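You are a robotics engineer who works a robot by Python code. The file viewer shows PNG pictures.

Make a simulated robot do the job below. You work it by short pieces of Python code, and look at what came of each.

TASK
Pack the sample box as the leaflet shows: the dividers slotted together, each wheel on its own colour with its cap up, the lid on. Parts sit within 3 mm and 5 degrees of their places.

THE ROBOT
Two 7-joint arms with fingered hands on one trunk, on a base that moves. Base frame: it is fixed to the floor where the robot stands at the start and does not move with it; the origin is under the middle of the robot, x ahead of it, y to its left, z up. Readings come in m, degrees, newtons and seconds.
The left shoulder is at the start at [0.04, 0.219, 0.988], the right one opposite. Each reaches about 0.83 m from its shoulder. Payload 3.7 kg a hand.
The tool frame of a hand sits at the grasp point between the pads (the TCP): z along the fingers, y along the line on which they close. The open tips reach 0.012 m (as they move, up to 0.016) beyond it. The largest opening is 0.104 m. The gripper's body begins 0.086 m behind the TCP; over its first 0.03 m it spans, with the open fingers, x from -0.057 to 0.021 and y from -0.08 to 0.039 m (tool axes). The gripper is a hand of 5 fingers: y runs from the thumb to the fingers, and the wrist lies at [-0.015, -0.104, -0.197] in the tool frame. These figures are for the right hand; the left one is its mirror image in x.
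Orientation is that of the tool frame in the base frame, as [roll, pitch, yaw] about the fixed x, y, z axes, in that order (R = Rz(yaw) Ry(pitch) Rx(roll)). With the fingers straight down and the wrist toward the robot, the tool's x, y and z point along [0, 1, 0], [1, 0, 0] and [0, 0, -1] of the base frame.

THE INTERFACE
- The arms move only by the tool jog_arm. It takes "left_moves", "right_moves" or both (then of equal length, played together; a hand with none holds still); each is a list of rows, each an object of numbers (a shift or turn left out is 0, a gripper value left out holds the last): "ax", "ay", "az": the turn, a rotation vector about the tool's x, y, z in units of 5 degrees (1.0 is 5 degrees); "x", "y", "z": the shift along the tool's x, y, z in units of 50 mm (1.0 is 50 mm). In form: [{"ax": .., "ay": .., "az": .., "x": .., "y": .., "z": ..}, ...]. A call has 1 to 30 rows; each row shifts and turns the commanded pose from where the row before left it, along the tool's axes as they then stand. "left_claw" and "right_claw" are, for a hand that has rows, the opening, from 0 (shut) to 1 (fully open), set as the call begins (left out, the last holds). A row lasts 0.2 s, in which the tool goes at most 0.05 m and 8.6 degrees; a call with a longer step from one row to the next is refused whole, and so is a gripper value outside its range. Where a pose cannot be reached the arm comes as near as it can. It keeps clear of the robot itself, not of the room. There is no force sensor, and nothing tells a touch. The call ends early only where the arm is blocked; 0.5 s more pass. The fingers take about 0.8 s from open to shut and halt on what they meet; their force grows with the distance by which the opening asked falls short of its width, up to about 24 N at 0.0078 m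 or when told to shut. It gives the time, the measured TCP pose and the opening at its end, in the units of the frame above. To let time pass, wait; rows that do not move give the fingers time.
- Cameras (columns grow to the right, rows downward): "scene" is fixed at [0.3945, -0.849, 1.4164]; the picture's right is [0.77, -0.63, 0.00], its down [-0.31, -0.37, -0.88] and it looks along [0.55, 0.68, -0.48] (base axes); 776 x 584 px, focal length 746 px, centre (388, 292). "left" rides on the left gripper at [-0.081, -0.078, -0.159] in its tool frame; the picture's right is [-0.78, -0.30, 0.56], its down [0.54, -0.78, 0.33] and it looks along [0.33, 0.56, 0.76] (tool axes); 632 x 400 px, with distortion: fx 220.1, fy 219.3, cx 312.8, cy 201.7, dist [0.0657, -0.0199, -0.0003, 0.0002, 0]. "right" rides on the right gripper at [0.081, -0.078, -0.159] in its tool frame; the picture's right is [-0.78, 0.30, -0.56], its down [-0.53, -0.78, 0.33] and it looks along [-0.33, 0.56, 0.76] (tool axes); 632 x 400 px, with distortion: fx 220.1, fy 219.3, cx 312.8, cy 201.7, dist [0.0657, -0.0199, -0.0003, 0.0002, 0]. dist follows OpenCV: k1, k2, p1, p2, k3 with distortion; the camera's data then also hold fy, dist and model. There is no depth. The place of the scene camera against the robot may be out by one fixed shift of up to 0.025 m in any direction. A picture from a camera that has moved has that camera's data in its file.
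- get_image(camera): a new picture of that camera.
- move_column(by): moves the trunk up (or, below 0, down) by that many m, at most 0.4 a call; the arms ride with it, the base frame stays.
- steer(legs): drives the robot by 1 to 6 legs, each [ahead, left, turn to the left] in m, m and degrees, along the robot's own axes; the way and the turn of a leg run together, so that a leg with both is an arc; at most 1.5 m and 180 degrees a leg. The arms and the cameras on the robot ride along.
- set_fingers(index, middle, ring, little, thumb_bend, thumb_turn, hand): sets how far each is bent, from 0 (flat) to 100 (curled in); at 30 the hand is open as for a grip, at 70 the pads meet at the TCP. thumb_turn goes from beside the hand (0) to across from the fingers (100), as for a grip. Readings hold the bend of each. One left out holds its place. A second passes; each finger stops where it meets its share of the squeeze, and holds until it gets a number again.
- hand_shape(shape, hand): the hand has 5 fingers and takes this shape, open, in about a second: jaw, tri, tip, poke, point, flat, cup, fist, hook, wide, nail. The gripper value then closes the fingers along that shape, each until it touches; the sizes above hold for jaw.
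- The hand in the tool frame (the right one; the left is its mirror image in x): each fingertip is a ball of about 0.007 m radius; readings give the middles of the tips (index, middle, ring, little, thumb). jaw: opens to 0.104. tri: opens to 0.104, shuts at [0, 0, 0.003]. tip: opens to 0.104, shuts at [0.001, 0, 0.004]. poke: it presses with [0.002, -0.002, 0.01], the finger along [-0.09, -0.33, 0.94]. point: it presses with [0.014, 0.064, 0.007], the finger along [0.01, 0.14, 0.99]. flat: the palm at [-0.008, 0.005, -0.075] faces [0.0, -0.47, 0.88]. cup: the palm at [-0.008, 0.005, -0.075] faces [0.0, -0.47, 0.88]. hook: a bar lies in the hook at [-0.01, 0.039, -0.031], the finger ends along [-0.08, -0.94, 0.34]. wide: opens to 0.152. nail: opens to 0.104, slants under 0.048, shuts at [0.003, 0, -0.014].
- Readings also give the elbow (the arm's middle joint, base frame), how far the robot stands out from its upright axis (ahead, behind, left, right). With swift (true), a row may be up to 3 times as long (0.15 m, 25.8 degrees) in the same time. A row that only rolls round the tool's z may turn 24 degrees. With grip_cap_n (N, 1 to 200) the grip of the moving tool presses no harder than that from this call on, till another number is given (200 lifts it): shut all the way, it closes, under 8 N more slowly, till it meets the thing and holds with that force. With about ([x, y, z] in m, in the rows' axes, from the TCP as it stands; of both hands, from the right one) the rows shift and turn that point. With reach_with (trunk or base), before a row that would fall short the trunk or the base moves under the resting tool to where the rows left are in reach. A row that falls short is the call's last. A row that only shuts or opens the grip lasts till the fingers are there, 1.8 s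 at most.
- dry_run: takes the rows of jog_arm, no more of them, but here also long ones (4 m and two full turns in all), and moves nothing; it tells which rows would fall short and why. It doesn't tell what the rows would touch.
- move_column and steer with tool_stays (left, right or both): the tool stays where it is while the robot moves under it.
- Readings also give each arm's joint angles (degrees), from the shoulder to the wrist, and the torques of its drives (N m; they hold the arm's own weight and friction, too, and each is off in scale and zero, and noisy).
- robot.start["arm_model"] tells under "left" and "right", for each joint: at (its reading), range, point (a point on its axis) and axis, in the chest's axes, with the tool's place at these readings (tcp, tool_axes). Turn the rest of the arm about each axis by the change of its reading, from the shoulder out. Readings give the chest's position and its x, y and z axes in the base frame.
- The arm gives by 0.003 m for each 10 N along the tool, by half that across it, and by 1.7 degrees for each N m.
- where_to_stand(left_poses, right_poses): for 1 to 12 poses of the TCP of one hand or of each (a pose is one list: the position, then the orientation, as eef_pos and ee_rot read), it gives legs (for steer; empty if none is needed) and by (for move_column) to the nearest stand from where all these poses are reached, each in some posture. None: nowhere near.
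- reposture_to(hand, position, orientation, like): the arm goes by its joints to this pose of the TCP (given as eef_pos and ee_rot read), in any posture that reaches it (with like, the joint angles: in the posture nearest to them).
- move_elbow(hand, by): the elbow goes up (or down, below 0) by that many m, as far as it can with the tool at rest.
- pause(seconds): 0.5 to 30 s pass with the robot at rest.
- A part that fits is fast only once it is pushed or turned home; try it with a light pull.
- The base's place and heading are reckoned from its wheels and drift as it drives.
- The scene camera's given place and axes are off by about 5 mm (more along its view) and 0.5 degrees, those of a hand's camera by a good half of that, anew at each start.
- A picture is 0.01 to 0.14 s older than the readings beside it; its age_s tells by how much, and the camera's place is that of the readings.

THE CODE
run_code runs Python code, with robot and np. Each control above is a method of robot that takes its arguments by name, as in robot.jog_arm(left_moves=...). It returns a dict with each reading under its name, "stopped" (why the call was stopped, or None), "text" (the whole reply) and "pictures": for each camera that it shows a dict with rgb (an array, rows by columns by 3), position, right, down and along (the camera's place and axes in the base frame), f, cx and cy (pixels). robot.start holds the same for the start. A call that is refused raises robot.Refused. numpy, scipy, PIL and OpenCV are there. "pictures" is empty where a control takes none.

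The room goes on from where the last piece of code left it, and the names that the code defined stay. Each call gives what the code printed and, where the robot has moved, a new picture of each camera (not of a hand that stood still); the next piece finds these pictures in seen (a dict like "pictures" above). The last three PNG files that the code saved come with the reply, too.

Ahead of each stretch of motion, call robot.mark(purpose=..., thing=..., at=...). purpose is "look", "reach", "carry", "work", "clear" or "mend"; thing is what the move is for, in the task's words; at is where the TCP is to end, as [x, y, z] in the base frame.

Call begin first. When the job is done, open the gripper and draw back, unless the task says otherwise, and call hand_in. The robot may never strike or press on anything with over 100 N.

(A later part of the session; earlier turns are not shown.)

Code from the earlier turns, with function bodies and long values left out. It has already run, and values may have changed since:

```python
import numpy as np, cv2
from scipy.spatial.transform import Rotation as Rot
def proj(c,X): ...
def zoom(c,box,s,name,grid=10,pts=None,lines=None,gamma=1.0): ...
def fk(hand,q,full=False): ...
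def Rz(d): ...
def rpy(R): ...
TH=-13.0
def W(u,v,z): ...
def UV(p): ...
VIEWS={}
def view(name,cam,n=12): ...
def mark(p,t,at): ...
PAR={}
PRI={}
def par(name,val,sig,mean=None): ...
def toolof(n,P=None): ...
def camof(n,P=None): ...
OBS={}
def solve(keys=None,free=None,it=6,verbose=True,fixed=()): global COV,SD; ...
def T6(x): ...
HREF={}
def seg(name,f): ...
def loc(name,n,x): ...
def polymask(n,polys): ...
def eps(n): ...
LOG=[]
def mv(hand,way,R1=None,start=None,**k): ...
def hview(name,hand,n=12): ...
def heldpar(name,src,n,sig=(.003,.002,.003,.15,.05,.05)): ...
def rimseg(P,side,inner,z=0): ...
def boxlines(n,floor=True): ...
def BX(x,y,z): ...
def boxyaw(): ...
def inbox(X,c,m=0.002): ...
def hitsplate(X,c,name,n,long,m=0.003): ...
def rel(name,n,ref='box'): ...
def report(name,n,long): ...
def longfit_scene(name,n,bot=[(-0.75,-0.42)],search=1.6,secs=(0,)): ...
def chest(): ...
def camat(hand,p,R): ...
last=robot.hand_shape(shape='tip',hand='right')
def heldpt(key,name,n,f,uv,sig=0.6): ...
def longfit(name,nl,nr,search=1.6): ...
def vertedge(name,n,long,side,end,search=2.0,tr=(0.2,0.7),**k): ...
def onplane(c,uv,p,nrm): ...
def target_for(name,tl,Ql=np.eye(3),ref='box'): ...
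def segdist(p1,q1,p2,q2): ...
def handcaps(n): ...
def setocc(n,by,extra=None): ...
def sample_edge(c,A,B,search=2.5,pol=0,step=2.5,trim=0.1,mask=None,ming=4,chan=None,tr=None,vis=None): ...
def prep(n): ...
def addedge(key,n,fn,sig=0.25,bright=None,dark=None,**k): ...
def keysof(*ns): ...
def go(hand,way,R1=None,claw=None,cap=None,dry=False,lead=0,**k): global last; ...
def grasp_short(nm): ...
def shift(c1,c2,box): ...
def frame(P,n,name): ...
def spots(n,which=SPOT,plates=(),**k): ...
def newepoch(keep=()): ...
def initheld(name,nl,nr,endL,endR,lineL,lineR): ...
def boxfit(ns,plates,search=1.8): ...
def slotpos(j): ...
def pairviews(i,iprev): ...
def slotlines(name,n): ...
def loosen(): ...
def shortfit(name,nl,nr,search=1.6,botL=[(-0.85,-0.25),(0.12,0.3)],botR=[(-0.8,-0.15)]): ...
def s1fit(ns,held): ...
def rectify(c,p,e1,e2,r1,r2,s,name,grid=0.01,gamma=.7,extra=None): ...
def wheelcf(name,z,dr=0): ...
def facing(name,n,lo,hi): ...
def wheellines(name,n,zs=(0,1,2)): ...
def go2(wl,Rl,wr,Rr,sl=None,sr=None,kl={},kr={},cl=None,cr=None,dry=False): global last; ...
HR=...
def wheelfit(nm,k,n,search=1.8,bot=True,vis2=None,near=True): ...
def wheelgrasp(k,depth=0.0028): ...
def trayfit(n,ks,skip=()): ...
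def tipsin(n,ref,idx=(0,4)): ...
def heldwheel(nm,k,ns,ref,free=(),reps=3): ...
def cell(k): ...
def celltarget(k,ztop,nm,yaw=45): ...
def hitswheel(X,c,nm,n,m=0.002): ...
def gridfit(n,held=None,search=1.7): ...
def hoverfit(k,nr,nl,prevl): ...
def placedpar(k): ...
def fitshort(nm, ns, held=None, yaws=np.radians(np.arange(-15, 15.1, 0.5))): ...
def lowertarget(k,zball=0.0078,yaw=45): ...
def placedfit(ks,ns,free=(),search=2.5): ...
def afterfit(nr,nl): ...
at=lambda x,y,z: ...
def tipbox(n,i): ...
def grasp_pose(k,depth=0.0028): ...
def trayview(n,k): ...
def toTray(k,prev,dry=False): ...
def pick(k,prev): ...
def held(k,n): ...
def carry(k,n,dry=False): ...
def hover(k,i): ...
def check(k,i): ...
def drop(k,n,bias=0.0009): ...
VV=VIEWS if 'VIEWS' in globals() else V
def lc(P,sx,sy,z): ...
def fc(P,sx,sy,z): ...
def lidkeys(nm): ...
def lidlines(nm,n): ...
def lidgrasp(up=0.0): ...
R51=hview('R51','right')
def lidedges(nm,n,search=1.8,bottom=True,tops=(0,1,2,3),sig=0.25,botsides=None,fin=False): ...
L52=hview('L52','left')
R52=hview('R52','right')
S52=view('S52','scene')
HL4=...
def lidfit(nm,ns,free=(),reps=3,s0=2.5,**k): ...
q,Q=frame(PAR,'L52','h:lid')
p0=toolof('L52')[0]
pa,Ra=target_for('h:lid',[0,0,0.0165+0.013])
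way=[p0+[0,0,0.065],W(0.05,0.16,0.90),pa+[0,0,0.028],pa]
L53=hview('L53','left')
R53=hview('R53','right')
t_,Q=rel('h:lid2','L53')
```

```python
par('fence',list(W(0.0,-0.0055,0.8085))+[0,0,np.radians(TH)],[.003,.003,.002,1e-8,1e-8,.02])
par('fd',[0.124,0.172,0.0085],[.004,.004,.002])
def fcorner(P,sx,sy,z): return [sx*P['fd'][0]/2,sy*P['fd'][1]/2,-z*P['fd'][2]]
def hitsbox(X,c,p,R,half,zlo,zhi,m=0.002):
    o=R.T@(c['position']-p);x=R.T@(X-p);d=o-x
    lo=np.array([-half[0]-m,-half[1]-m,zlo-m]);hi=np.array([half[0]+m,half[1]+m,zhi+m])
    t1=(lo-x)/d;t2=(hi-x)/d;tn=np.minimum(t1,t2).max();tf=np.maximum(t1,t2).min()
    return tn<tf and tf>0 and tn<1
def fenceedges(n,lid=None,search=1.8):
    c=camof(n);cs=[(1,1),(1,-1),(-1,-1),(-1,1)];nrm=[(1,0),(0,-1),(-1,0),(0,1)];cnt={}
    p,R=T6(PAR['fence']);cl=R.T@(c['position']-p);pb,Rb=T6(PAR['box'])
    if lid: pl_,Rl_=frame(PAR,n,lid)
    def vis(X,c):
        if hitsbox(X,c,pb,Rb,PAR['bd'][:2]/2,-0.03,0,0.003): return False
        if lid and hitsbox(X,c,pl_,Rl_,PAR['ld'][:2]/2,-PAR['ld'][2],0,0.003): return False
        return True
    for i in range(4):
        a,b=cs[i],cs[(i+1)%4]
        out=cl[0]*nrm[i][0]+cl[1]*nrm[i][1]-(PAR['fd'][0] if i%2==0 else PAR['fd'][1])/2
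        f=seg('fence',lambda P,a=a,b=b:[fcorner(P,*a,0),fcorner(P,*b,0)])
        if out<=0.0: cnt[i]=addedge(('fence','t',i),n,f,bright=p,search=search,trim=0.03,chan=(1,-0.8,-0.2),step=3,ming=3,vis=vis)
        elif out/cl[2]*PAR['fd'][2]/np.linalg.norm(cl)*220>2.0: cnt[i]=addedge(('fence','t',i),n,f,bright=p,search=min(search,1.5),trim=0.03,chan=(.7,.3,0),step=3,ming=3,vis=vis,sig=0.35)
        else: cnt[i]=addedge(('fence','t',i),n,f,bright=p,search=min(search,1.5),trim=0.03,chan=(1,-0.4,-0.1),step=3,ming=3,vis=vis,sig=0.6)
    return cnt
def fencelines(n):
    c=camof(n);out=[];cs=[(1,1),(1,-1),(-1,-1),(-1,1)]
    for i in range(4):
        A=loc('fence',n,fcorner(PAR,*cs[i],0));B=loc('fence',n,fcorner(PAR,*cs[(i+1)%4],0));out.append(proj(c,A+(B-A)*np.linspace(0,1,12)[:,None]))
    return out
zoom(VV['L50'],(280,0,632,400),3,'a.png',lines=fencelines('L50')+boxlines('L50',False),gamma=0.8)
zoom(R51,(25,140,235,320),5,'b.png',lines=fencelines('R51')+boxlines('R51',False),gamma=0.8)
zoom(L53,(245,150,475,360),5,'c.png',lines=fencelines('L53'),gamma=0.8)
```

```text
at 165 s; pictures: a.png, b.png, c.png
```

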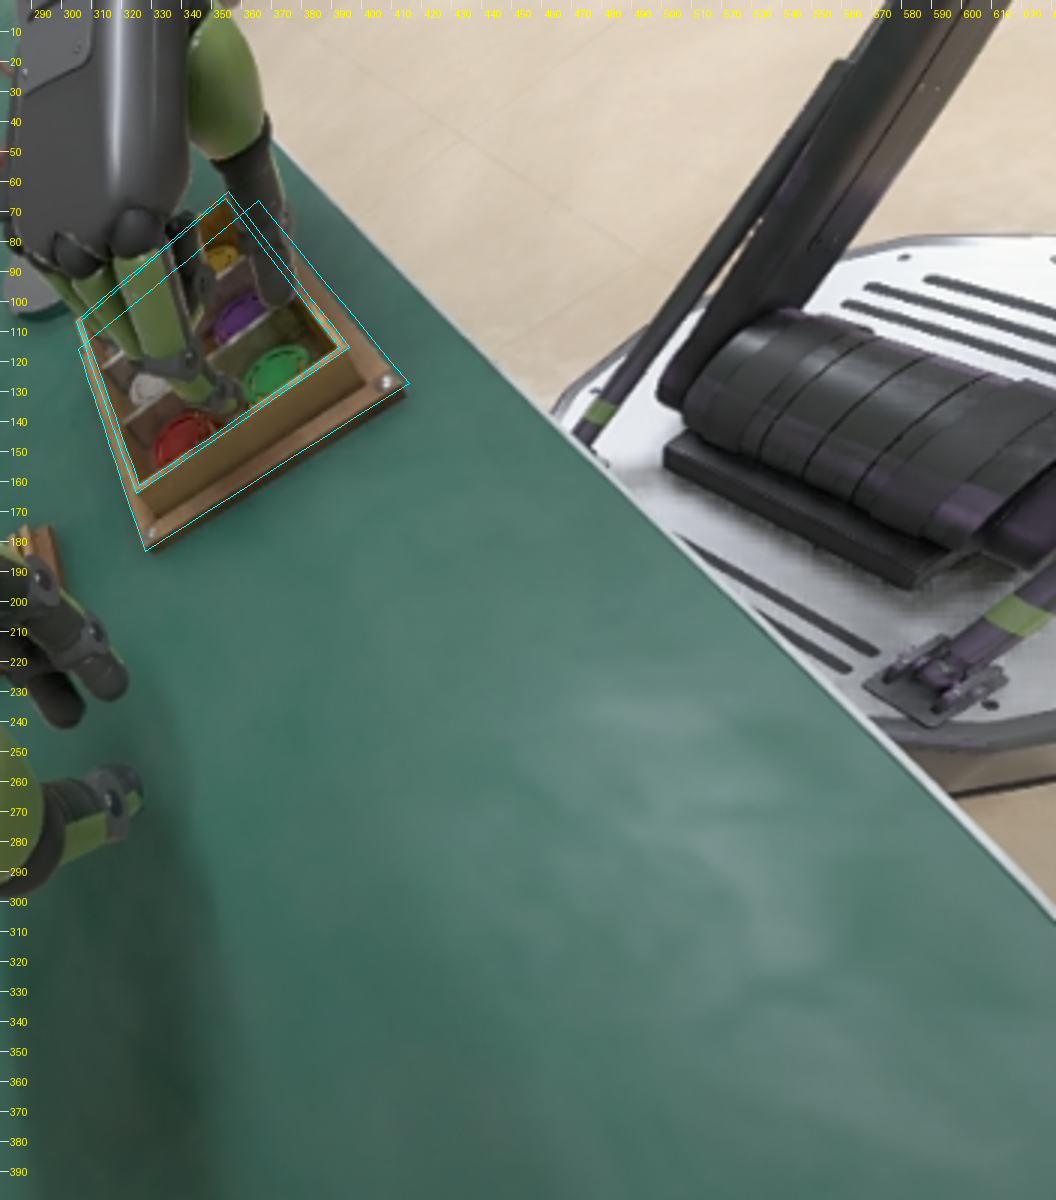

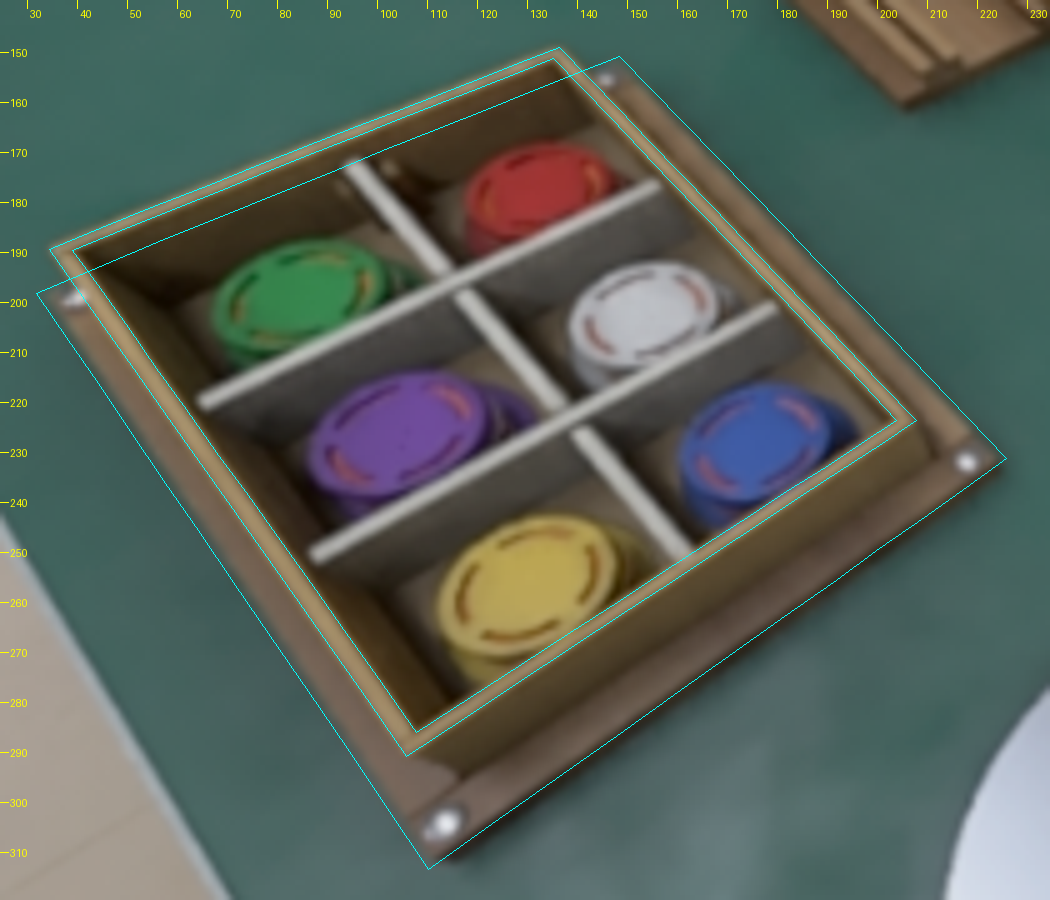

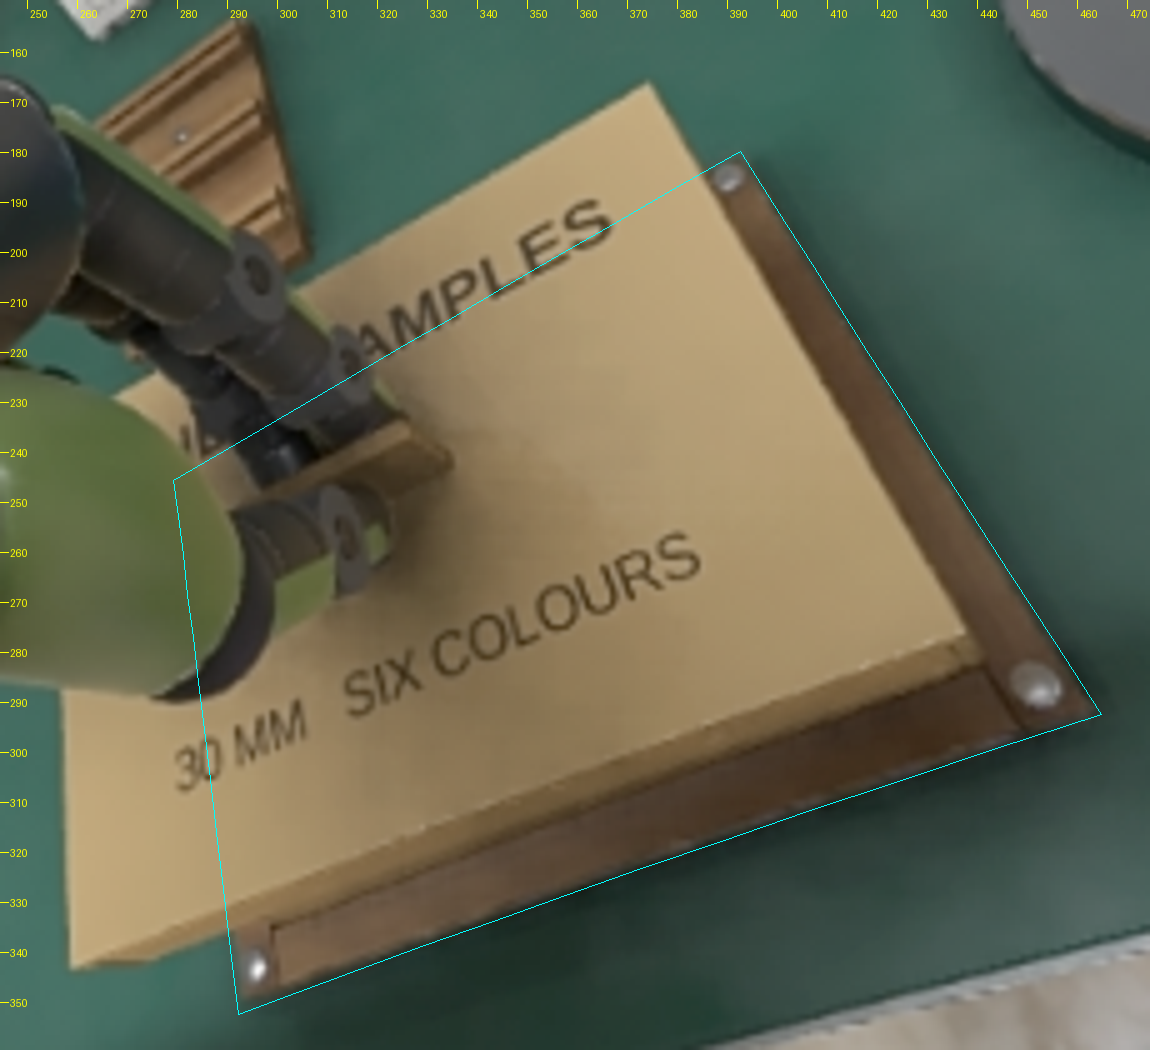

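```python
PAR['fd'][:2]=[0.122,0.170]
BV=['R34','R38','R42','R46','R50','R51','L34','L42','L46']
PRI['box']=(PAR['box'].copy(),np.array([.002,.002,.0005,.0005,.0005,.012]))
def boxkeys(ns): return [k for k in OBS if k[1] in ns and isinstance(k[0],tuple) and k[0][0] in('box','fence')]
for rep in range(4):
    for n in BV: fenceedges(n,None,2.3 if rep<2 else 1.5)
    res_=solve(boxkeys(BV),free=['box','fence','fd']+['v_'+n for n in BV],verbose=rep==3)
print({(k[1],)+k[0][1:]:(len(v),round(float(v.mean()),2)) for k,v in res_.items() if k[0][0]=='fence'})
print('box',UV(PAR['box'][:3]),boxyaw(),'fence',UV(PAR['fence'][:3]),np.degrees(PAR['fence'][5]),PAR['fd']*1000,SD['fence']*1000)
print({n:np.round(PAR['v_'+n]*1000,1) for n in BV})
def lidhover(nm,nl,nr,reps=3,s0=2.0):
    for rep in range(reps):
        for n in(nl,nr): lidedges(nm,n,s0 if rep==0 else 1.5,bottom=(n==nl and False))
        fenceedges(nl,nm,2.3 if rep==0 else 1.5)
        res_=solve([k for k in lidkeys(nm)+lidkeys('fence') if k[1] in(nl,nr)],free=[nm,'v_'+nl],verbose=rep==reps-1)
    print({(k[1],)+k[0]:(len(v),round(float(v.mean()),2)) for k,v in res_.items()})
    t_,Q=rel(nm,nl);print('lid in box',np.round(t_*1000,2),'rot',np.round(np.degrees(Rot.from_matrix(Q).as_rotvec()),2))
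    print('in tool',np.round(PAR[nm][:3]*1000,2),np.round(np.degrees(PAR[nm][3:]),2),'v',np.round(PAR['v_'+nl]*1000,2))
    p,R=toolof(nl);c=VIEWS[nl]['cmd'];print('fit - cmd',np.round((p-c[0])@Rz(TH)*1000,2),np.round(np.degrees(Rot.from_matrix(R@c[1].T).as_rotvec())@Rz(TH),2))
PRI['v_L53']=(np.zeros(6),np.array([.001]*3+[.002]*3))
lidhover('h:lid2','L53','R53')
```

```text
rms px {'R34': 0.2, 'L34': 0.36, 'R38': 0.26, 'R42': 0.19, 'L42': 0.17, 'R46': 0.2, 'L46': 0.17, 'R50': 0.32, 'R51': 0.22}
{('R34', 't', 1): (5, -0.07), ('R34', 't', 2): (56, -0.25), ('R34', 't', 3): (3, -0.05), ('R38', 't', 2): (74, -0.27), ('R38', 't', 3): (3, -0.0), ('R42', 't', 1): (4, 0.03), ('R42', 't', 2): (63, 0.03), ('R42', 't', 3): (4, -0.06), ('R46', 't', 1): (25, -0.01), ('R46', 't', 2): (70, -0.13), ('R46', 't', 3): (3, 0.03), ('R50', 't', 2): (59, 0.4), ('R50', 't', 3): (22, 0.05), ('R51', 't', 0): (34, -0.12), ('R51', 't', 1): (42, 0.1), ('R51', 't', 2): (43, 0.34), ('R51', 't', 3): (1, 0.02), ('L34', 't', 0): (4, 0.2), ('L34', 't', 1): (1, 0.03), ('L34', 't', 2): (24, -0.22), ('L34', 't', 3): (31, 0.03), ('L42', 't', 0): (4, -0.03), ('L42', 't', 2): (23, -0.07), ('L42', 't', 3): (31, 0.0), ('L46', 't', 0): (4, -0.02), ('L46', 't', 1): (1, 0.05), ('L46', 't', 2): (24, -0.05), ('L46', 't', 3): (31, 0.01)}
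box [ 0.0002 -0.0067  0.83  ] -13.095433976037938 fence [ 0.0003 -0.0059  0.8089] -13.129396039729734 [122.0549 170.041    8.5   ] [0.1908 0.1908 0.2183 0.     0.     1.1914]
{'R34': array([ 0.5,  0.2, -0.2, -0.5, -0.6,  0.1]), 'R38': array([-0.4, -0.4,  0.1, -0.3, -0.5,  0.5]), 'R42': array([ 0.1,  0.5, -0.8, -0.1, -0.1,  0.2]), 'R46': array([-0.1,  0.1,  0.2,  0.1,  0.1,  0.9]), 'R50': array([ 0.7,  0.8,  0.1,  0.8,  0. , -0.6]), 'R51': array([ 0.4, -0.8,  0.1, -0.3,  0.8, -1.5]), 'L34': array([-0.5, -0. ,  0.3, -0.1,  0. , -0.5]), 'L42': array([-0.3, -0.2, -0.2,  0.6, -0.1, -0.2]), 'L46': array([-0.4, -0.1,  0. ,  0.1,  0.2, -0. ])}
rms px {'L53': 0.29, 'R53': 0.08}
{('L53', 'h:lid2', 'b', 2): (25, -0.07), ('L53', 'h:lid2', 't', 0): (18, 0.02), ('L53', 'h:lid2', 't', 1): (38, 0.03), ('L53', 'h:lid2', 't', 2): (56, 0.08), ('L53', 'h:lid2', 't', 3): (11, 0.08), ('R53', 'h:lid2', 't', 0): (36, 0.02), ('R53', 'h:lid2', 't', 1): (45, -0.02), ('R53', 'h:lid2', 't', 2): (32, -0.03), ('R53', 'h:lid2', 't', 3): (1, -0.17), ('L53', 'fence', 't', 1): (41, -0.15), ('L53', 'fence', 't', 2): (56, -0.37), ('L53', 'fence', 't', 3): (2, -0.09)}
lid in box [-1.76 -0.11 30.6 ] rot [ 1.94  0.39 -0.32]
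in tool [ 0.23 -2.5  14.11] [0.05 2.25 1.1 ] v [ 0.04 -0.14  0.62 -0.57 -0.93  0.72]
fit - cmd [ 1.11 -1.01  1.65] [-0.49  0.25  0.29]
at 165 s; pictures: none, as the robot has not moved
```

```python
pb,Rb=target_for('h:lid2',[0,0,0.0165+0.0032])
print((pb-toolof('L53')[0])@Rz(TH)*1000)
mark('carry','lid',pb)
r=mv('left',[pb],Rb,start=toolof('L53'),v=0.005,w=1.0)
def lidviews(i,src,prevname):
    nl,nr='L%d'%i,'R%d'%i
    L=hview(nl,'left');R=hview(nr,'right');R['with']=nl;R['same']='R51'
    toolof(nl);PRI['v_'+nl]=(np.zeros(6),np.array([.001]*3+[.002]*3))
    nm='h:lid%d'%i;HREF[nm]=HREF[src];par(nm,PAR[src],(.003,.002,.003,.08,.08,.08))
    polymask(nl,[HL4]);polymask(nr,[HR]);setocc(nr,['R51',nl])
    lidhover(nm,nl,nr,s0=2.5)
    return L,R
L54,R54=lidviews(54,'h:lid2',None)
zoom(R54,(5,110,235,320),5,'a.png',lines=lidlines('h:lid54','R54'),gamma=0.8)
```

```text
[  1.6679   0.5332 -10.8969]
left stopped: None t 166.0 pos [ 0.9978 -0.0333  0.8637] uv [ 0.0009 -0.0047  0.8637] rot [173.0, 2.2, 79.7] gap 0.0 q [56.5, 17.5, -80.6, 122.6, 17.3, -97.7, 79.6]
  rows 4 err mm [-0.2  1.5 -0.3] rot err [ 0.33 -0.37  0.03]
view L54 read - cmd mm [0.29 1.16 0.18] deg [ 0.31 -0.26  0.07]
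view R54 read - cmd mm [-1.08 -0.35  0.11] deg [-0.01 -0.32  0.07]
rms px {'L54': 0.37, 'R54': 0.12}
{('L54', 'h:lid54', 't', 0): (18, -0.02), ('L54', 'h:lid54', 't', 1): (38, 0.1), ('L54', 'h:lid54', 't', 2): (57, 0.07), ('L54', 'h:lid54', 't', 3): (11, 0.07), ('R54', 'h:lid54', 't', 0): (34, 0.04), ('R54', 'h:lid54', 't', 1): (43, -0.09), ('R54', 'h:lid54', 't', 2): (31, -0.07), ('R54', 'h:lid54', 't', 3): (1, -0.11), ('L54', 'fence', 't', 1): (42, -0.05), ('L54', 'fence', 't', 2): (59, -0.63), ('L54', 'fence', 't', 3): (2, 0.0)}
lid in box [-0.03  0.69 20.58] rot [ 0.41 -0.22 -0.14]
in tool [ 0.2  -2.51 14.08] [0.11 2.2  1.19] v [-0.48 -0.4   0.68  0.97 -0.66 -2.11]
fit - cmd [-0.09  0.66  0.86] [ 0.37 -0.29 -0.05]
at 166 s; pictures: scene, left, a.png
```

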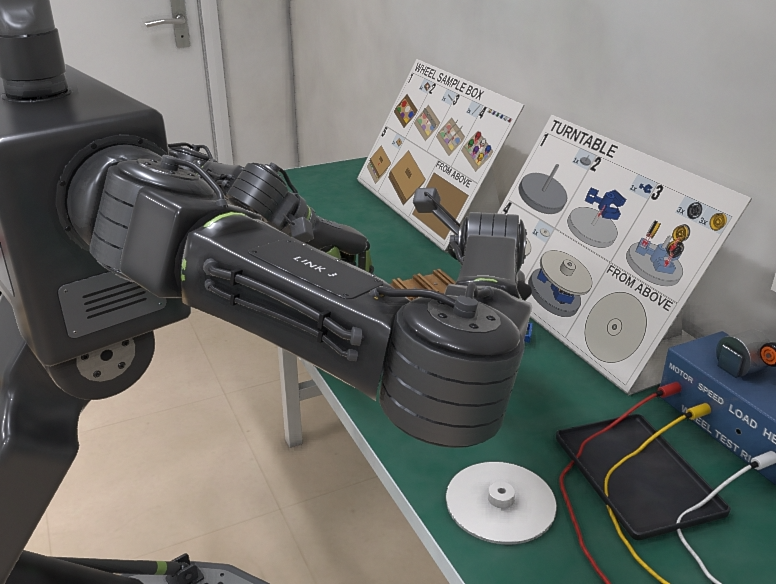

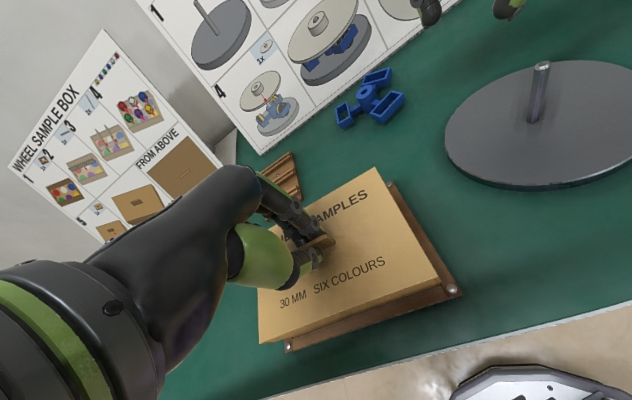

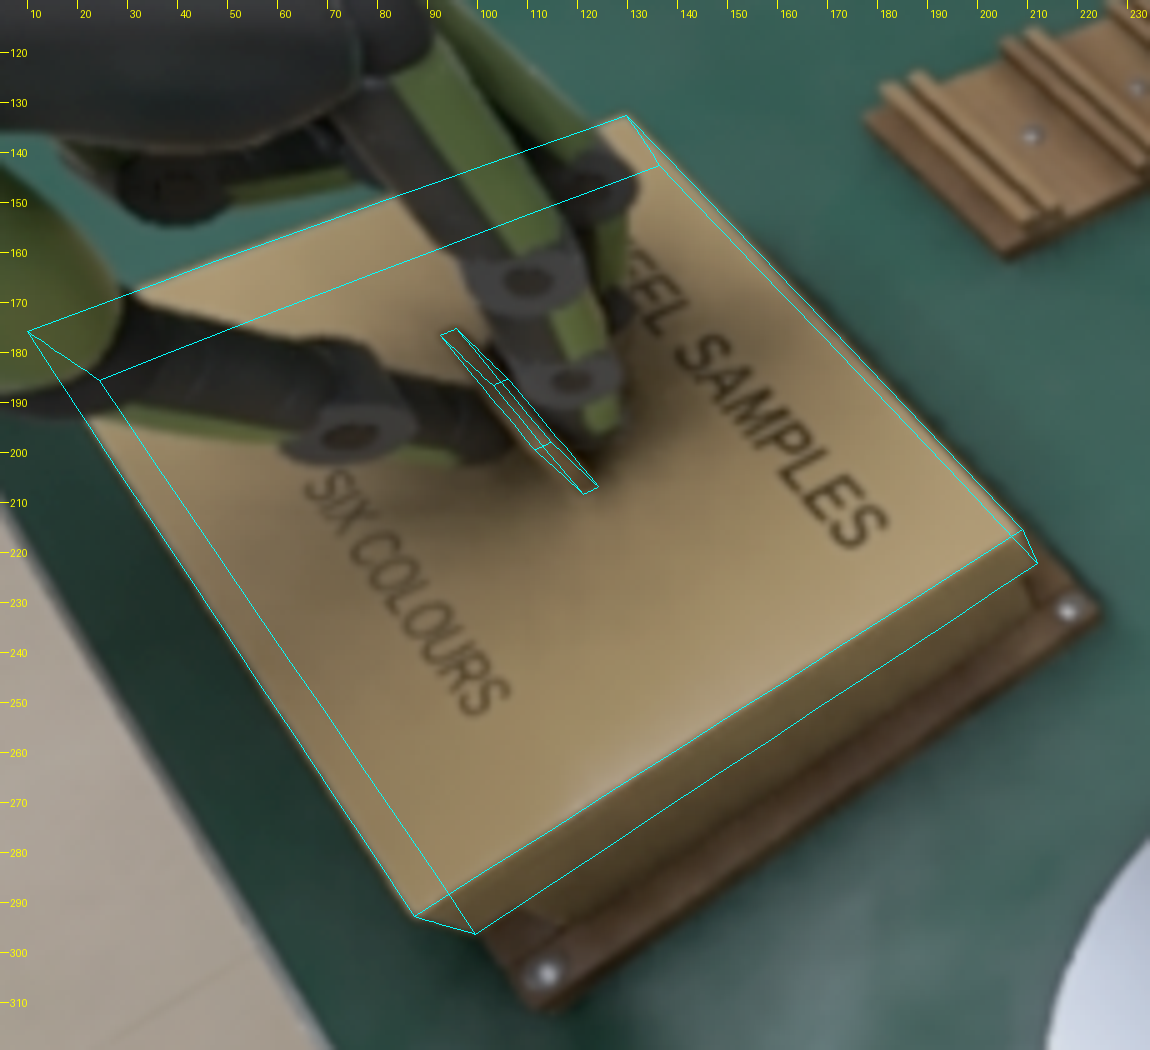

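```python
pc,Rc=target_for('h:lid54',[0,0,0.0105])
p0=toolof('L54')[0]
print((pc-p0)@Rz(TH)*1000)
mark('carry','lid',pc)
r=mv('left',[np.r_[pc[:2],p0[2]-0.0015],pc],Rc,start=toolof('L54'),v=0.0028,w=1.0,rad=0.001,turn=(0,0.4))
L55,R55=lidviews(55,'h:lid54',None)
zoom(R55,(5,110,235,320),5,'a.png',lines=lidlines('h:lid55','R55'),gamma=0.8)
```

```text
[  0.0827  -0.6367 -10.0871]
left stopped: None t 167.4 pos [ 0.9979 -0.0363  0.8524] uv [ 0.0017 -0.0076  0.8524] rot [173.4, 2.6, 79.8] gap 0.0 q [55.3, 17.8, -81.2, 121.7, 16.2, -96.2, 79.8]
  rows 6 err mm [ 0.6 -1.4 -2.4] rot err [-0.13  0.07  0.02]
view L55 read - cmd mm [ 1.04 -0.86 -1.57] deg [-0.13  0.1  -0.01]
view R55 read - cmd mm [-1.05 -0.44  0.11] deg [-0.01 -0.32  0.07]
rms px {'L55': 0.47, 'R55': 0.09}
{('L55', 'h:lid55', 't', 0): (18, 0.02), ('L55', 'h:lid55', 't', 1): (38, 0.01), ('L55', 'h:lid55', 't', 2): (57, 0.09), ('L55', 'h:lid55', 't', 3): (11, 0.08), ('R55', 'h:lid55', 't', 0): (33, 0.12), ('R55', 'h:lid55', 't', 1): (41, 0.01), ('R55', 'h:lid55', 't', 2): (28, -0.01), ('R55', 'h:lid55', 't', 3): (1, -0.2), ('L55', 'fence', 't', 1): (43, 0.01), ('L55', 'fence', 't', 2): (60, -0.77), ('L55', 'fence', 't', 3): (1, -0.06)}
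lid in box [ 0.36 -0.63 10.13] rot [ 0.16 -0.08  0.16]
in tool [ 0.35 -2.51 14.1 ] [-0.05  2.42  1.05] v [-0.62  0.28  1.21 -0.2  -0.69  0.29]
fit - cmd [ 0.38 -0.73 -0.36] [-0.13  0.06  0.  ]
at 167 s; pictures: scene, left, a.png
```

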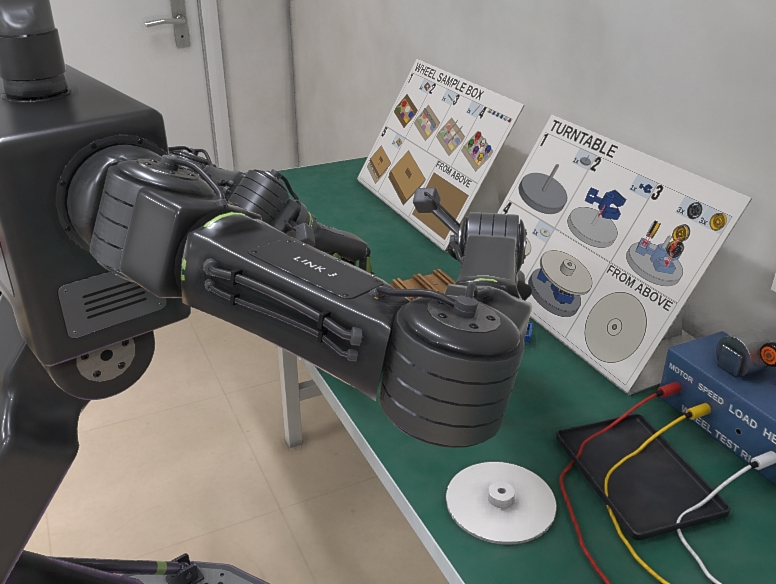

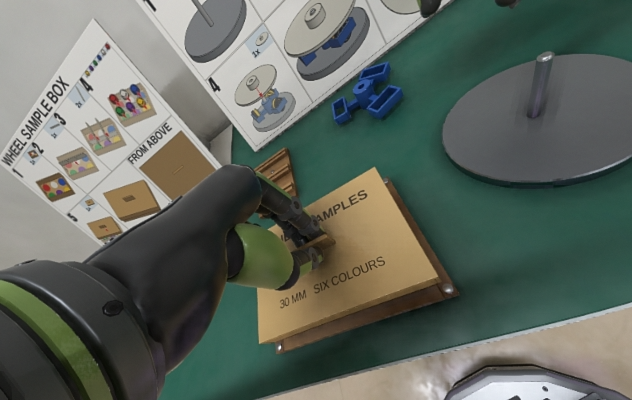

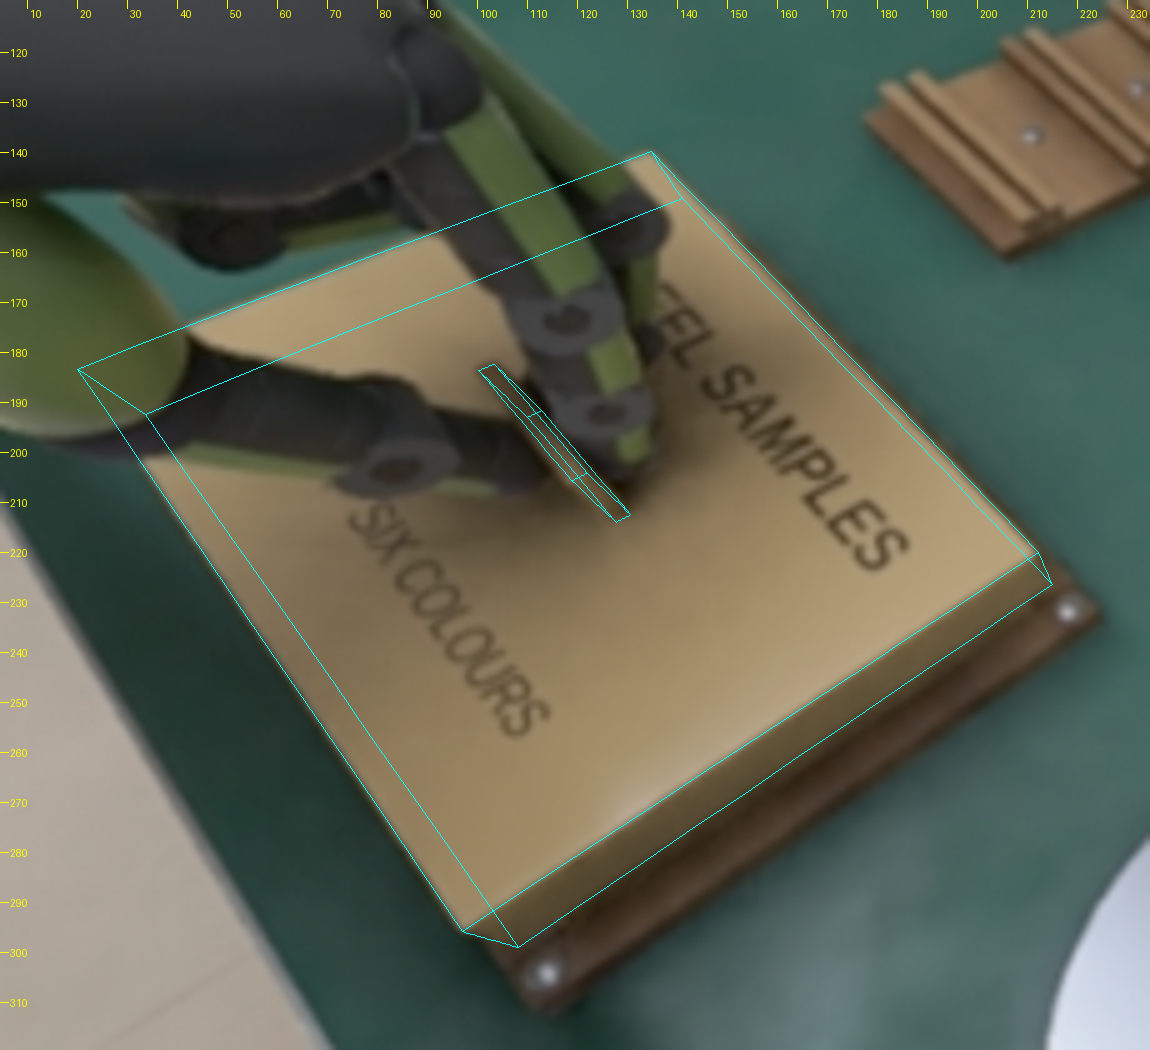

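```python
pd_,Rd=target_for('h:lid55',[0.0001,-0.0002,-0.0005])
print((pd_-toolof('L55')[0])@Rz(TH)*1000)
mark('work','lid',pd_)
r=mv('left',[pd_],Rd,start=toolof('L55'),v=0.0028,w=1.0)
print(last['left_joint torques'])
L56,R56=lidviews(56,'h:lid55',None)
zoom(R56,(5,110,235,320),5,'a.png',lines=lidlines('h:lid56','R56'),gamma=0.8)
```

```text
[ -0.2345   0.4367 -10.629 ]
left stopped: None t 168.7 pos [ 0.9966 -0.0352  0.8459] uv [ 0.0001 -0.0068  0.8459] rot [173.1, 2.7, 79.8] gap 0.0 q [54.4, 18.1, -81.9, 121.3, 14.9, -95.1, 80.0]
  rows 6 err mm [-1.1 -0.3  2.1] rot err [-0.01 -0.38  0.19]
[8.4, -0.81, 3.68, 4.49, -0.26, 0.18, 0.09]
view L56 read - cmd mm [-0.5  -0.03  2.5 ] deg [ 0.02 -0.32  0.19]
view R56 read - cmd mm [-1.23 -0.44  0.3 ] deg [ 0.01 -0.37  0.1 ]
rms px {'L56': 0.49, 'R56': 0.11}
{('L56', 'h:lid56', 't', 0): (18, 0.0), ('L56', 'h:lid56', 't', 1): (38, -0.0), ('L56', 'h:lid56', 't', 2): (56, 0.06), ('L56', 'h:lid56', 't', 3): (11, 0.03), ('R56', 'h:lid56', 't', 0): (32, 0.15), ('R56', 'h:lid56', 't', 1): (40, 0.01), ('R56', 'h:lid56', 't', 2): (27, 0.03), ('R56', 'h:lid56', 't', 3): (1, -0.12), ('L56', 'fence', 't', 1): (43, 0.01), ('L56', 'fence', 't', 2): (62, -0.74), ('L56', 'fence', 't', 3): (1, -0.04)}
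lid in box [-0.18 -0.15  2.56] rot [-0.02 -0.03  0.06]
in tool [ 0.34 -2.48 13.88] [0.27 2.3  1.17] v [ 0.14  0.05  0.34 -0.19 -0.37  0.11]
fit - cmd [-0.37  0.05  2.84] [ 0.02 -0.34  0.2 ]
at 169 s; pictures: scene, left, a.png
```

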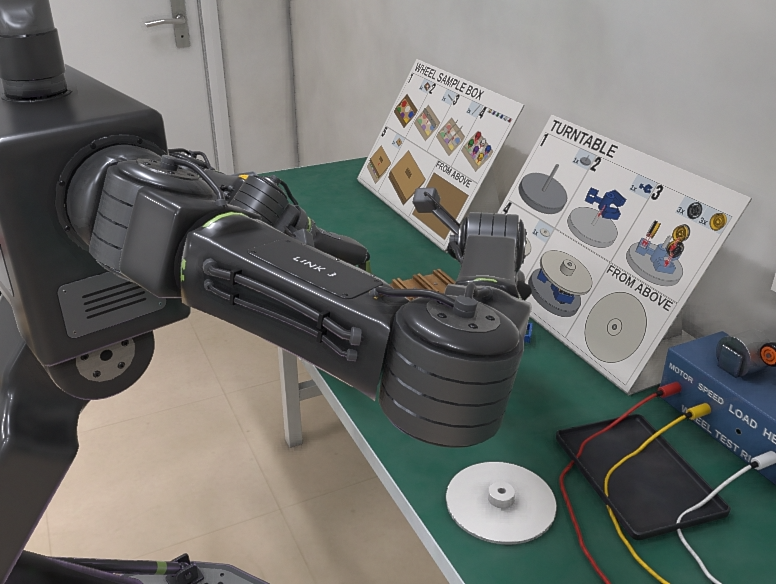

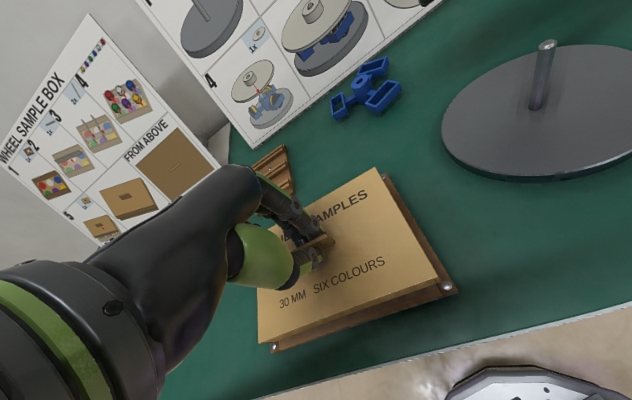

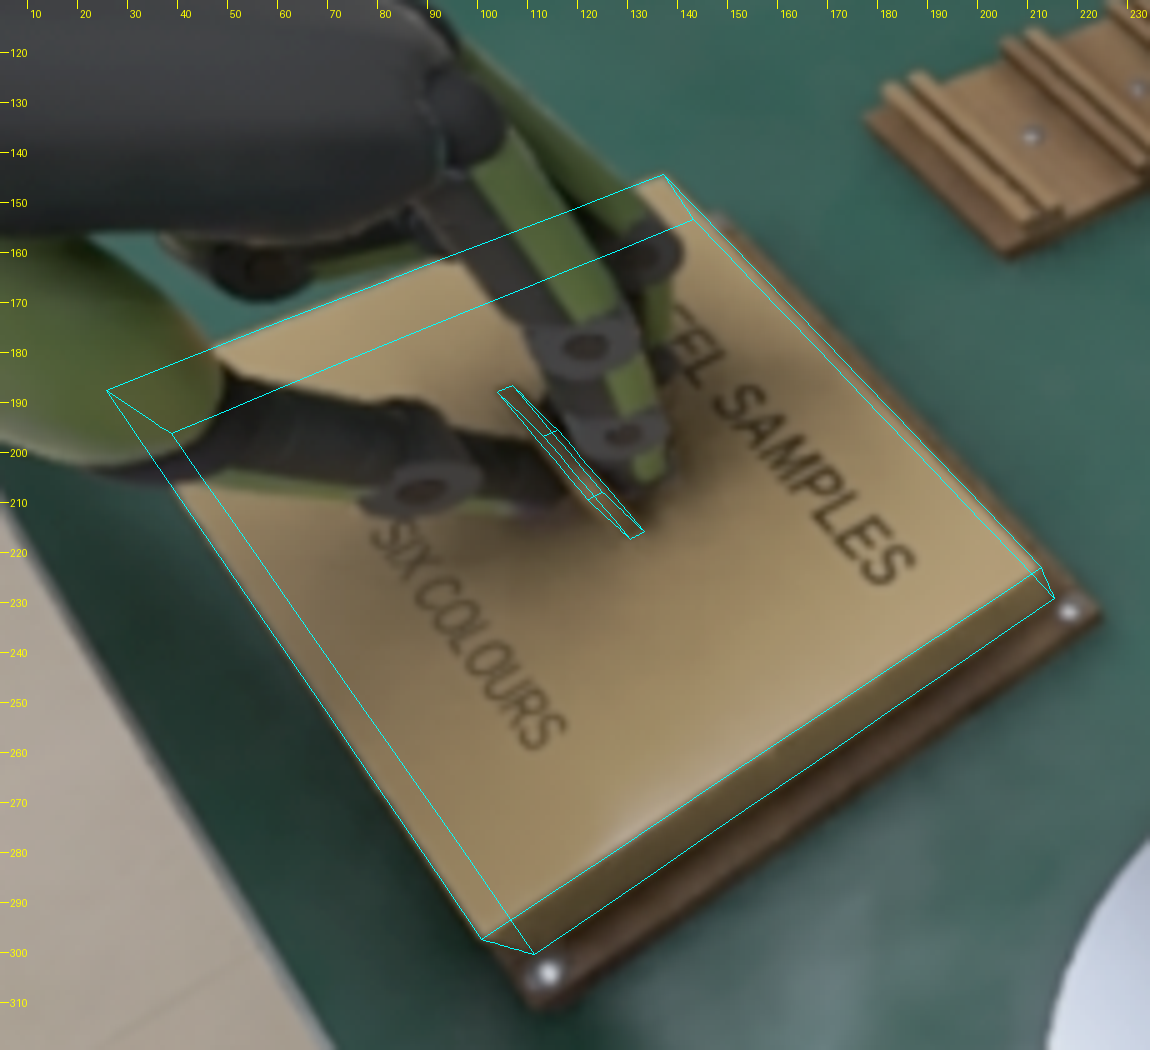

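```python
def jac(hand,q):
    J=np.zeros((6,7));p0_,R0=fk(hand,np.array(q,float))
    for j in range(7):
        q2=np.array(q,float);q2[j]+=0.01;p1,R1=fk(hand,q2)
        J[:3,j]=(p1-p0_)/np.radians(0.01);J[3:,j]=Rot.from_matrix(R1@R0.T).as_rotvec()/np.radians(0.01)
    return J
for l in LOG[-4:]: print(l[0],l[2]['left_joint torques'],l[2]['left_joint angles'])
t0=np.array(LOG[-2][2]['left_joint torques']);t1=np.array(LOG[-1][2]['left_joint torques'])
J=jac('left',last['left_joint angles'])
print(np.round(J[2],3),t1-t0,'Fz',-np.linalg.lstsq(J[2:3].T,t1-t0,rcond=None)[0], 'F',-np.linalg.lstsq(J[:3].T,t1-t0,rcond=None)[0])
```

```text
left [10.8, -2.34, 5.89, 4.96, -0.8, 0.31, 0.12] [57.3, 16.0, -79.3, 122.7, 18.9, -100.8, 77.8]
left [10.72, -2.38, 5.89, 5.15, -0.89, 0.2, 0.1] [56.5, 17.5, -80.6, 122.6, 17.3, -97.7, 79.6]
left [10.41, -1.44, 5.52, 5.18, -0.84, 0.3, 0.1] [55.3, 17.8, -81.2, 121.7, 16.2, -96.2, 79.8]
left [8.4, -0.81, 3.68, 4.49, -0.26, 0.18, 0.09] [54.4, 18.1, -81.9, 121.3, 14.9, -95.1, 80.0]
[ 0.355 -0.148  0.307  0.194 -0.122  0.044  0.012] [-2.01  0.63 -1.84 -0.69  0.58 -0.12 -0.01] Fz [5.3269] F [0.7939 0.0043 5.0098]
at 169 s; pictures: none, as the robot has not moved
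```

```python
p0,R0_=toolof('L56')
mark('work','lid',p0-[0,0,0.001])
r=mv('left',[p0-[0,0,0.0045]],R0_,start=toolof('L56'),v=0.0025,w=1.0)
t1=np.array(last['left_joint torques']);print(t1,'F',-np.linalg.lstsq(J[:3].T,t1-t0,rcond=None)[0])
L57,R57=lidviews(57,'h:lid56',None)
```

```text
left stopped: None t 169.4 pos [ 0.9977 -0.0351  0.845 ] uv [ 0.0012 -0.0065  0.845 ] rot [173.1, 2.9, 79.8] gap 0.0 q [54.3, 18.1, -81.9, 121.1, 14.6, -94.8, 80.0]
  rows 2 err mm [ 0.3 -0.   2.9] rot err [-0.23 -0.05 -0.01]
[ 5.93 -0.19  1.51  2.53  0.48  0.08 -0.01] F [-1.2237  2.1685 13.7917]
view L57 read - cmd mm [ 0.46 -0.65  3.48] deg [-0.19 -0.12 -0.05]
view R57 read - cmd mm [-1.46 -0.42 -0.41] deg [-0.01 -0.36  0.1 ]
rms px {'L57': 0.39, 'R57': 0.1}
{('L57', 'h:lid57', 't', 0): (18, -0.05), ('L57', 'h:lid57', 't', 1): (37, 0.08), ('L57', 'h:lid57', 't', 2): (57, 0.02), ('L57', 'h:lid57', 't', 3): (11, 0.01), ('R57', 'h:lid57', 't', 0): (32, 0.02), ('R57', 'h:lid57', 't', 1): (40, -0.1), ('R57', 'h:lid57', 't', 2): (27, -0.04), ('R57', 'h:lid57', 't', 3): (1, 0.02), ('L57', 'fence', 't', 1): (44, -0.05), ('L57', 'fence', 't', 2): (62, -0.51), ('L57', 'fence', 't', 3): (1, 0.12)}
lid in box [ 0.62 -0.56  1.71] rot [ 0.13  0.1  -0.04]
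in tool [ 0.42 -2.22 13.73] [0.48 2.59 1.24] v [ 0.1   0.15 -0.01  1.14  0.01 -0.34]
fit - cmd [ 0.53 -0.48  3.47] [-0.13 -0.1  -0.06]
at 169 s; pictures: scene
```

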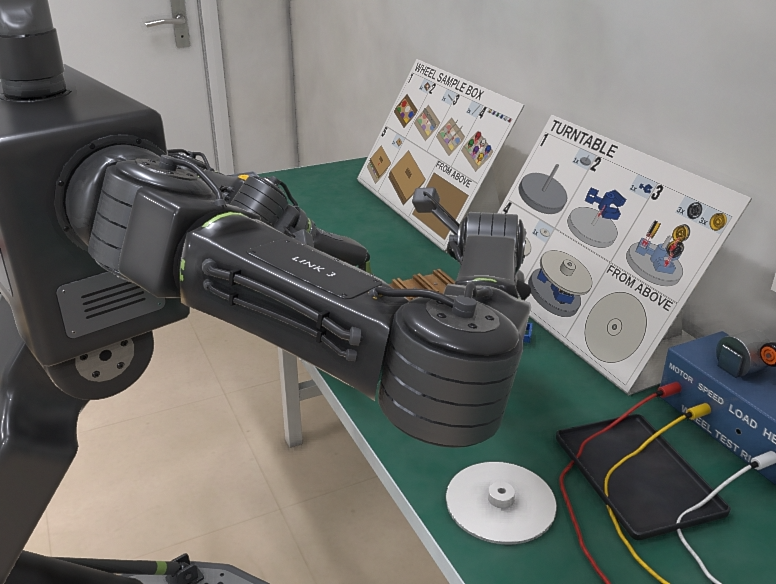

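```python
p0,R0_=toolof('L57')
mark('work','lid',p0+[0,0,0.003])
r=mv('left',[p0+[0,0,0.0072]],R0_,start=toolof('L57'),v=0.003,w=1.0)
t1=np.array(last['left_joint torques']);print(t1,'F',-np.linalg.lstsq(J[:3].T,t1-t0,rcond=None)[0])
L58,R58=lidviews(58,'h:lid57',None)
from PIL import Image
ims=[]
for n in ['R55','R56','R57','R58']:
    im=(255*(VV[n]['rgb'][215:320,85:235]/255.)**0.6).astype(np.uint8);ims.append(cv2.resize(im,None,fx=4,fy=4,interpolation=cv2.INTER_CUBIC))
Image.fromarray(np.vstack([np.hstack(ims[:2]),np.hstack(ims[2:])])).save('a.png')
```

```text
left stopped: None t 170.5 pos [ 0.9974 -0.0342  0.8462] uv [ 0.0007 -0.0057  0.8462] rot [173.4, 2.5, 79.7] gap 0.0 q [54.4, 18.1, -81.6, 121.4, 15.1, -95.4, 79.8]
  rows 4 err mm [-0.7  1.3 -6.6] rot err [ 0.29  0.37 -0.06]
[10.31 -1.21  5.17  5.68 -0.69  0.16  0.08] F [ 1.858  -1.5244 -1.001 ]
view L58 read - cmd mm [-0.58  1.23 -6.26] deg [ 0.26  0.4  -0.09]
view R58 read - cmd mm [-0.24  0.38 -0.12] deg [ 0.02 -0.33  0.02]
rms px {'L58': 0.18, 'R58': 0.09}
{('L58', 'h:lid58', 't', 0): (18, 0.01), ('L58', 'h:lid58', 't', 1): (38, 0.05), ('L58', 'h:lid58', 't', 2): (57, 0.08), ('L58', 'h:lid58', 't', 3): (11, 0.06), ('R58', 'h:lid58', 't', 0): (32, 0.02), ('R58', 'h:lid58', 't', 1): (40, -0.05), ('R58', 'h:lid58', 't', 2): (28, -0.06), ('R58', 'h:lid58', 't', 3): (1, -0.14), ('L58', 'fence', 't', 1): (43, -0.05), ('L58', 'fence', 't', 2): (20, -0.39), ('L58', 'fence', 't', 3): (1, -0.17)}
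lid in box [-0.97 -0.01  2.32] rot [0.18 0.06 0.21]
in tool [ 0.56 -2.3  13.9 ] [0.08 2.41 0.89] v [-1.02 -0.66 -0.15 -0.17 -0.57  0.2 ]
fit - cmd [-1.43  0.36 -6.41] [ 0.25  0.36 -0.08]
at 171 s; pictures: scene, a.png
```

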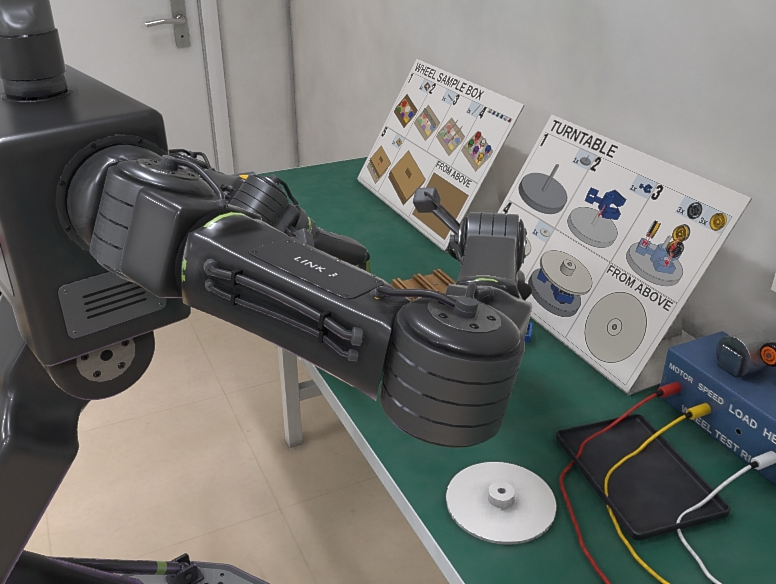

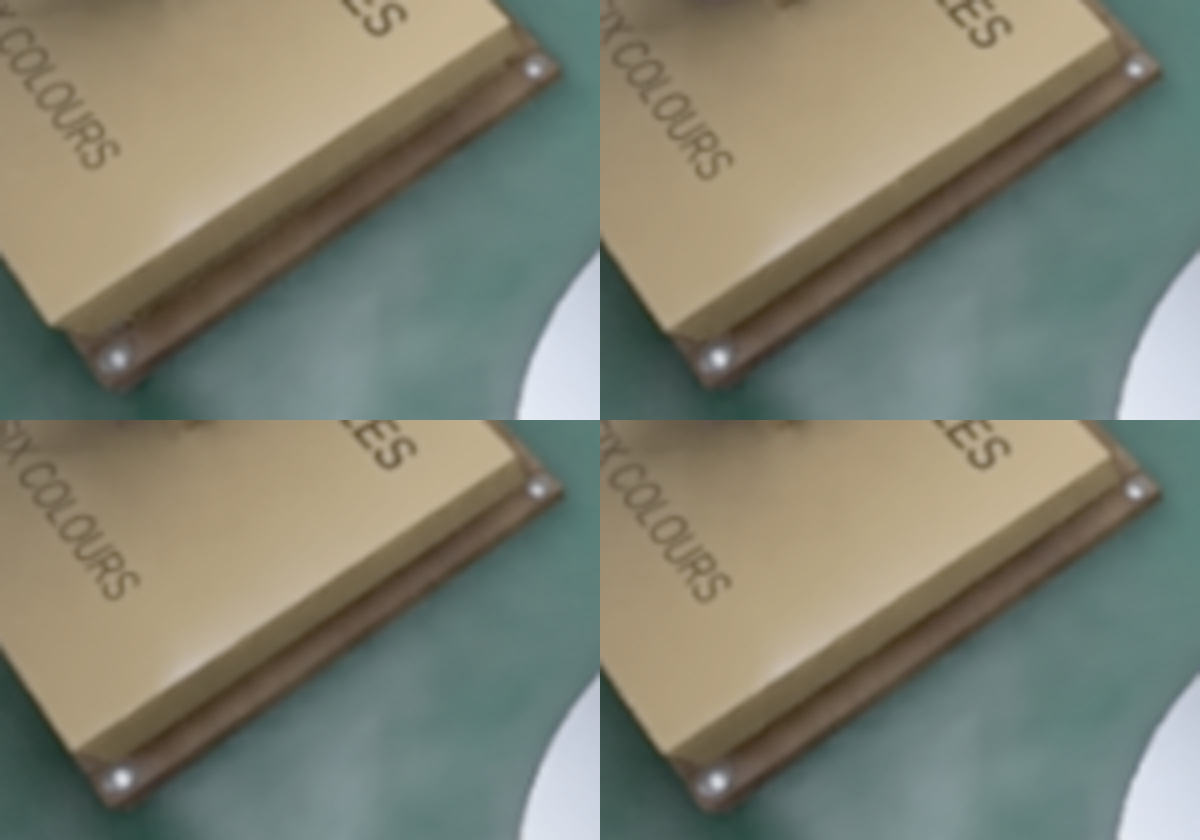

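```python
p0,R0_=toolof('L58')
mark('work','lid',p0+[0,0,0.003])
r=mv('left',[p0+[0,0,0.0035]],R0_,start=toolof('L58'),v=0.002,w=1.0)
t1=np.array(last['left_joint torques']);print(t1,'F',-np.linalg.lstsq(J[:3].T,t1-t0,rcond=None)[0])
L59,R59=lidviews(59,'h:lid58',None)
ims=[]
for n in ['R55','R56','R58','R59']:
    im=(255*(VV[n]['rgb'][215:320,85:235]/255.)**0.5).astype(np.uint8);ims.append(cv2.resize(im,None,fx=4,fy=4,interpolation=cv2.INTER_CUBIC))
Image.fromarray(np.vstack([np.hstack(ims[:2]),np.hstack(ims[2:])])).save('a.png')
```

```text
left stopped: None t 171.2 pos [ 0.9968 -0.0344  0.8481] uv [ 0.0002 -0.006   0.8481] rot [173.4, 2.5, 79.8] gap 0.0 q [54.5, 18.0, -81.4, 121.5, 15.3, -95.7, 79.6]
  rows 2 err mm [ 0.2  0.6 -1.8] rot err [0.03 0.01 0.13]
[11.13 -2.58  5.89  5.82 -0.75  0.2   0.11] F [ 0.9621  0.7823 -2.2525]
view L59 read - cmd mm [ 0.73  0.58 -1.87] deg [-0.01  0.05  0.09]
view R59 read - cmd mm [-0.36  0.47 -0.07] deg [ 0.03 -0.33  0.03]
rms px {'L59': 0.28, 'R59': 0.13}
{('L59', 'h:lid59', 't', 0): (18, -0.02), ('L59', 'h:lid59', 't', 1): (38, 0.08), ('L59', 'h:lid59', 't', 2): (57, 0.07), ('L59', 'h:lid59', 't', 3): (11, 0.03), ('R59', 'h:lid59', 't', 0): (32, 0.01), ('R59', 'h:lid59', 't', 1): (40, -0.11), ('R59', 'h:lid59', 't', 2): (28, -0.08), ('R59', 'h:lid59', 't', 3): (1, -0.0), ('L59', 'fence', 't', 1): (43, -0.06), ('L59', 'fence', 't', 2): (26, -0.62), ('L59', 'fence', 't', 3): (1, 0.04)}
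lid in box [-0.72 -0.09  4.04] rot [-0.51 -0.16  0.46]
in tool [ 0.46 -2.31 14.  ] [-0.16  1.69  0.61] v [-0.58 -0.44  0.19  0.83 -0.22 -0.67]
fit - cmd [ 0.26  0.02 -1.68] [0.04 0.05 0.05]
at 171 s; pictures: scene, a.png
```

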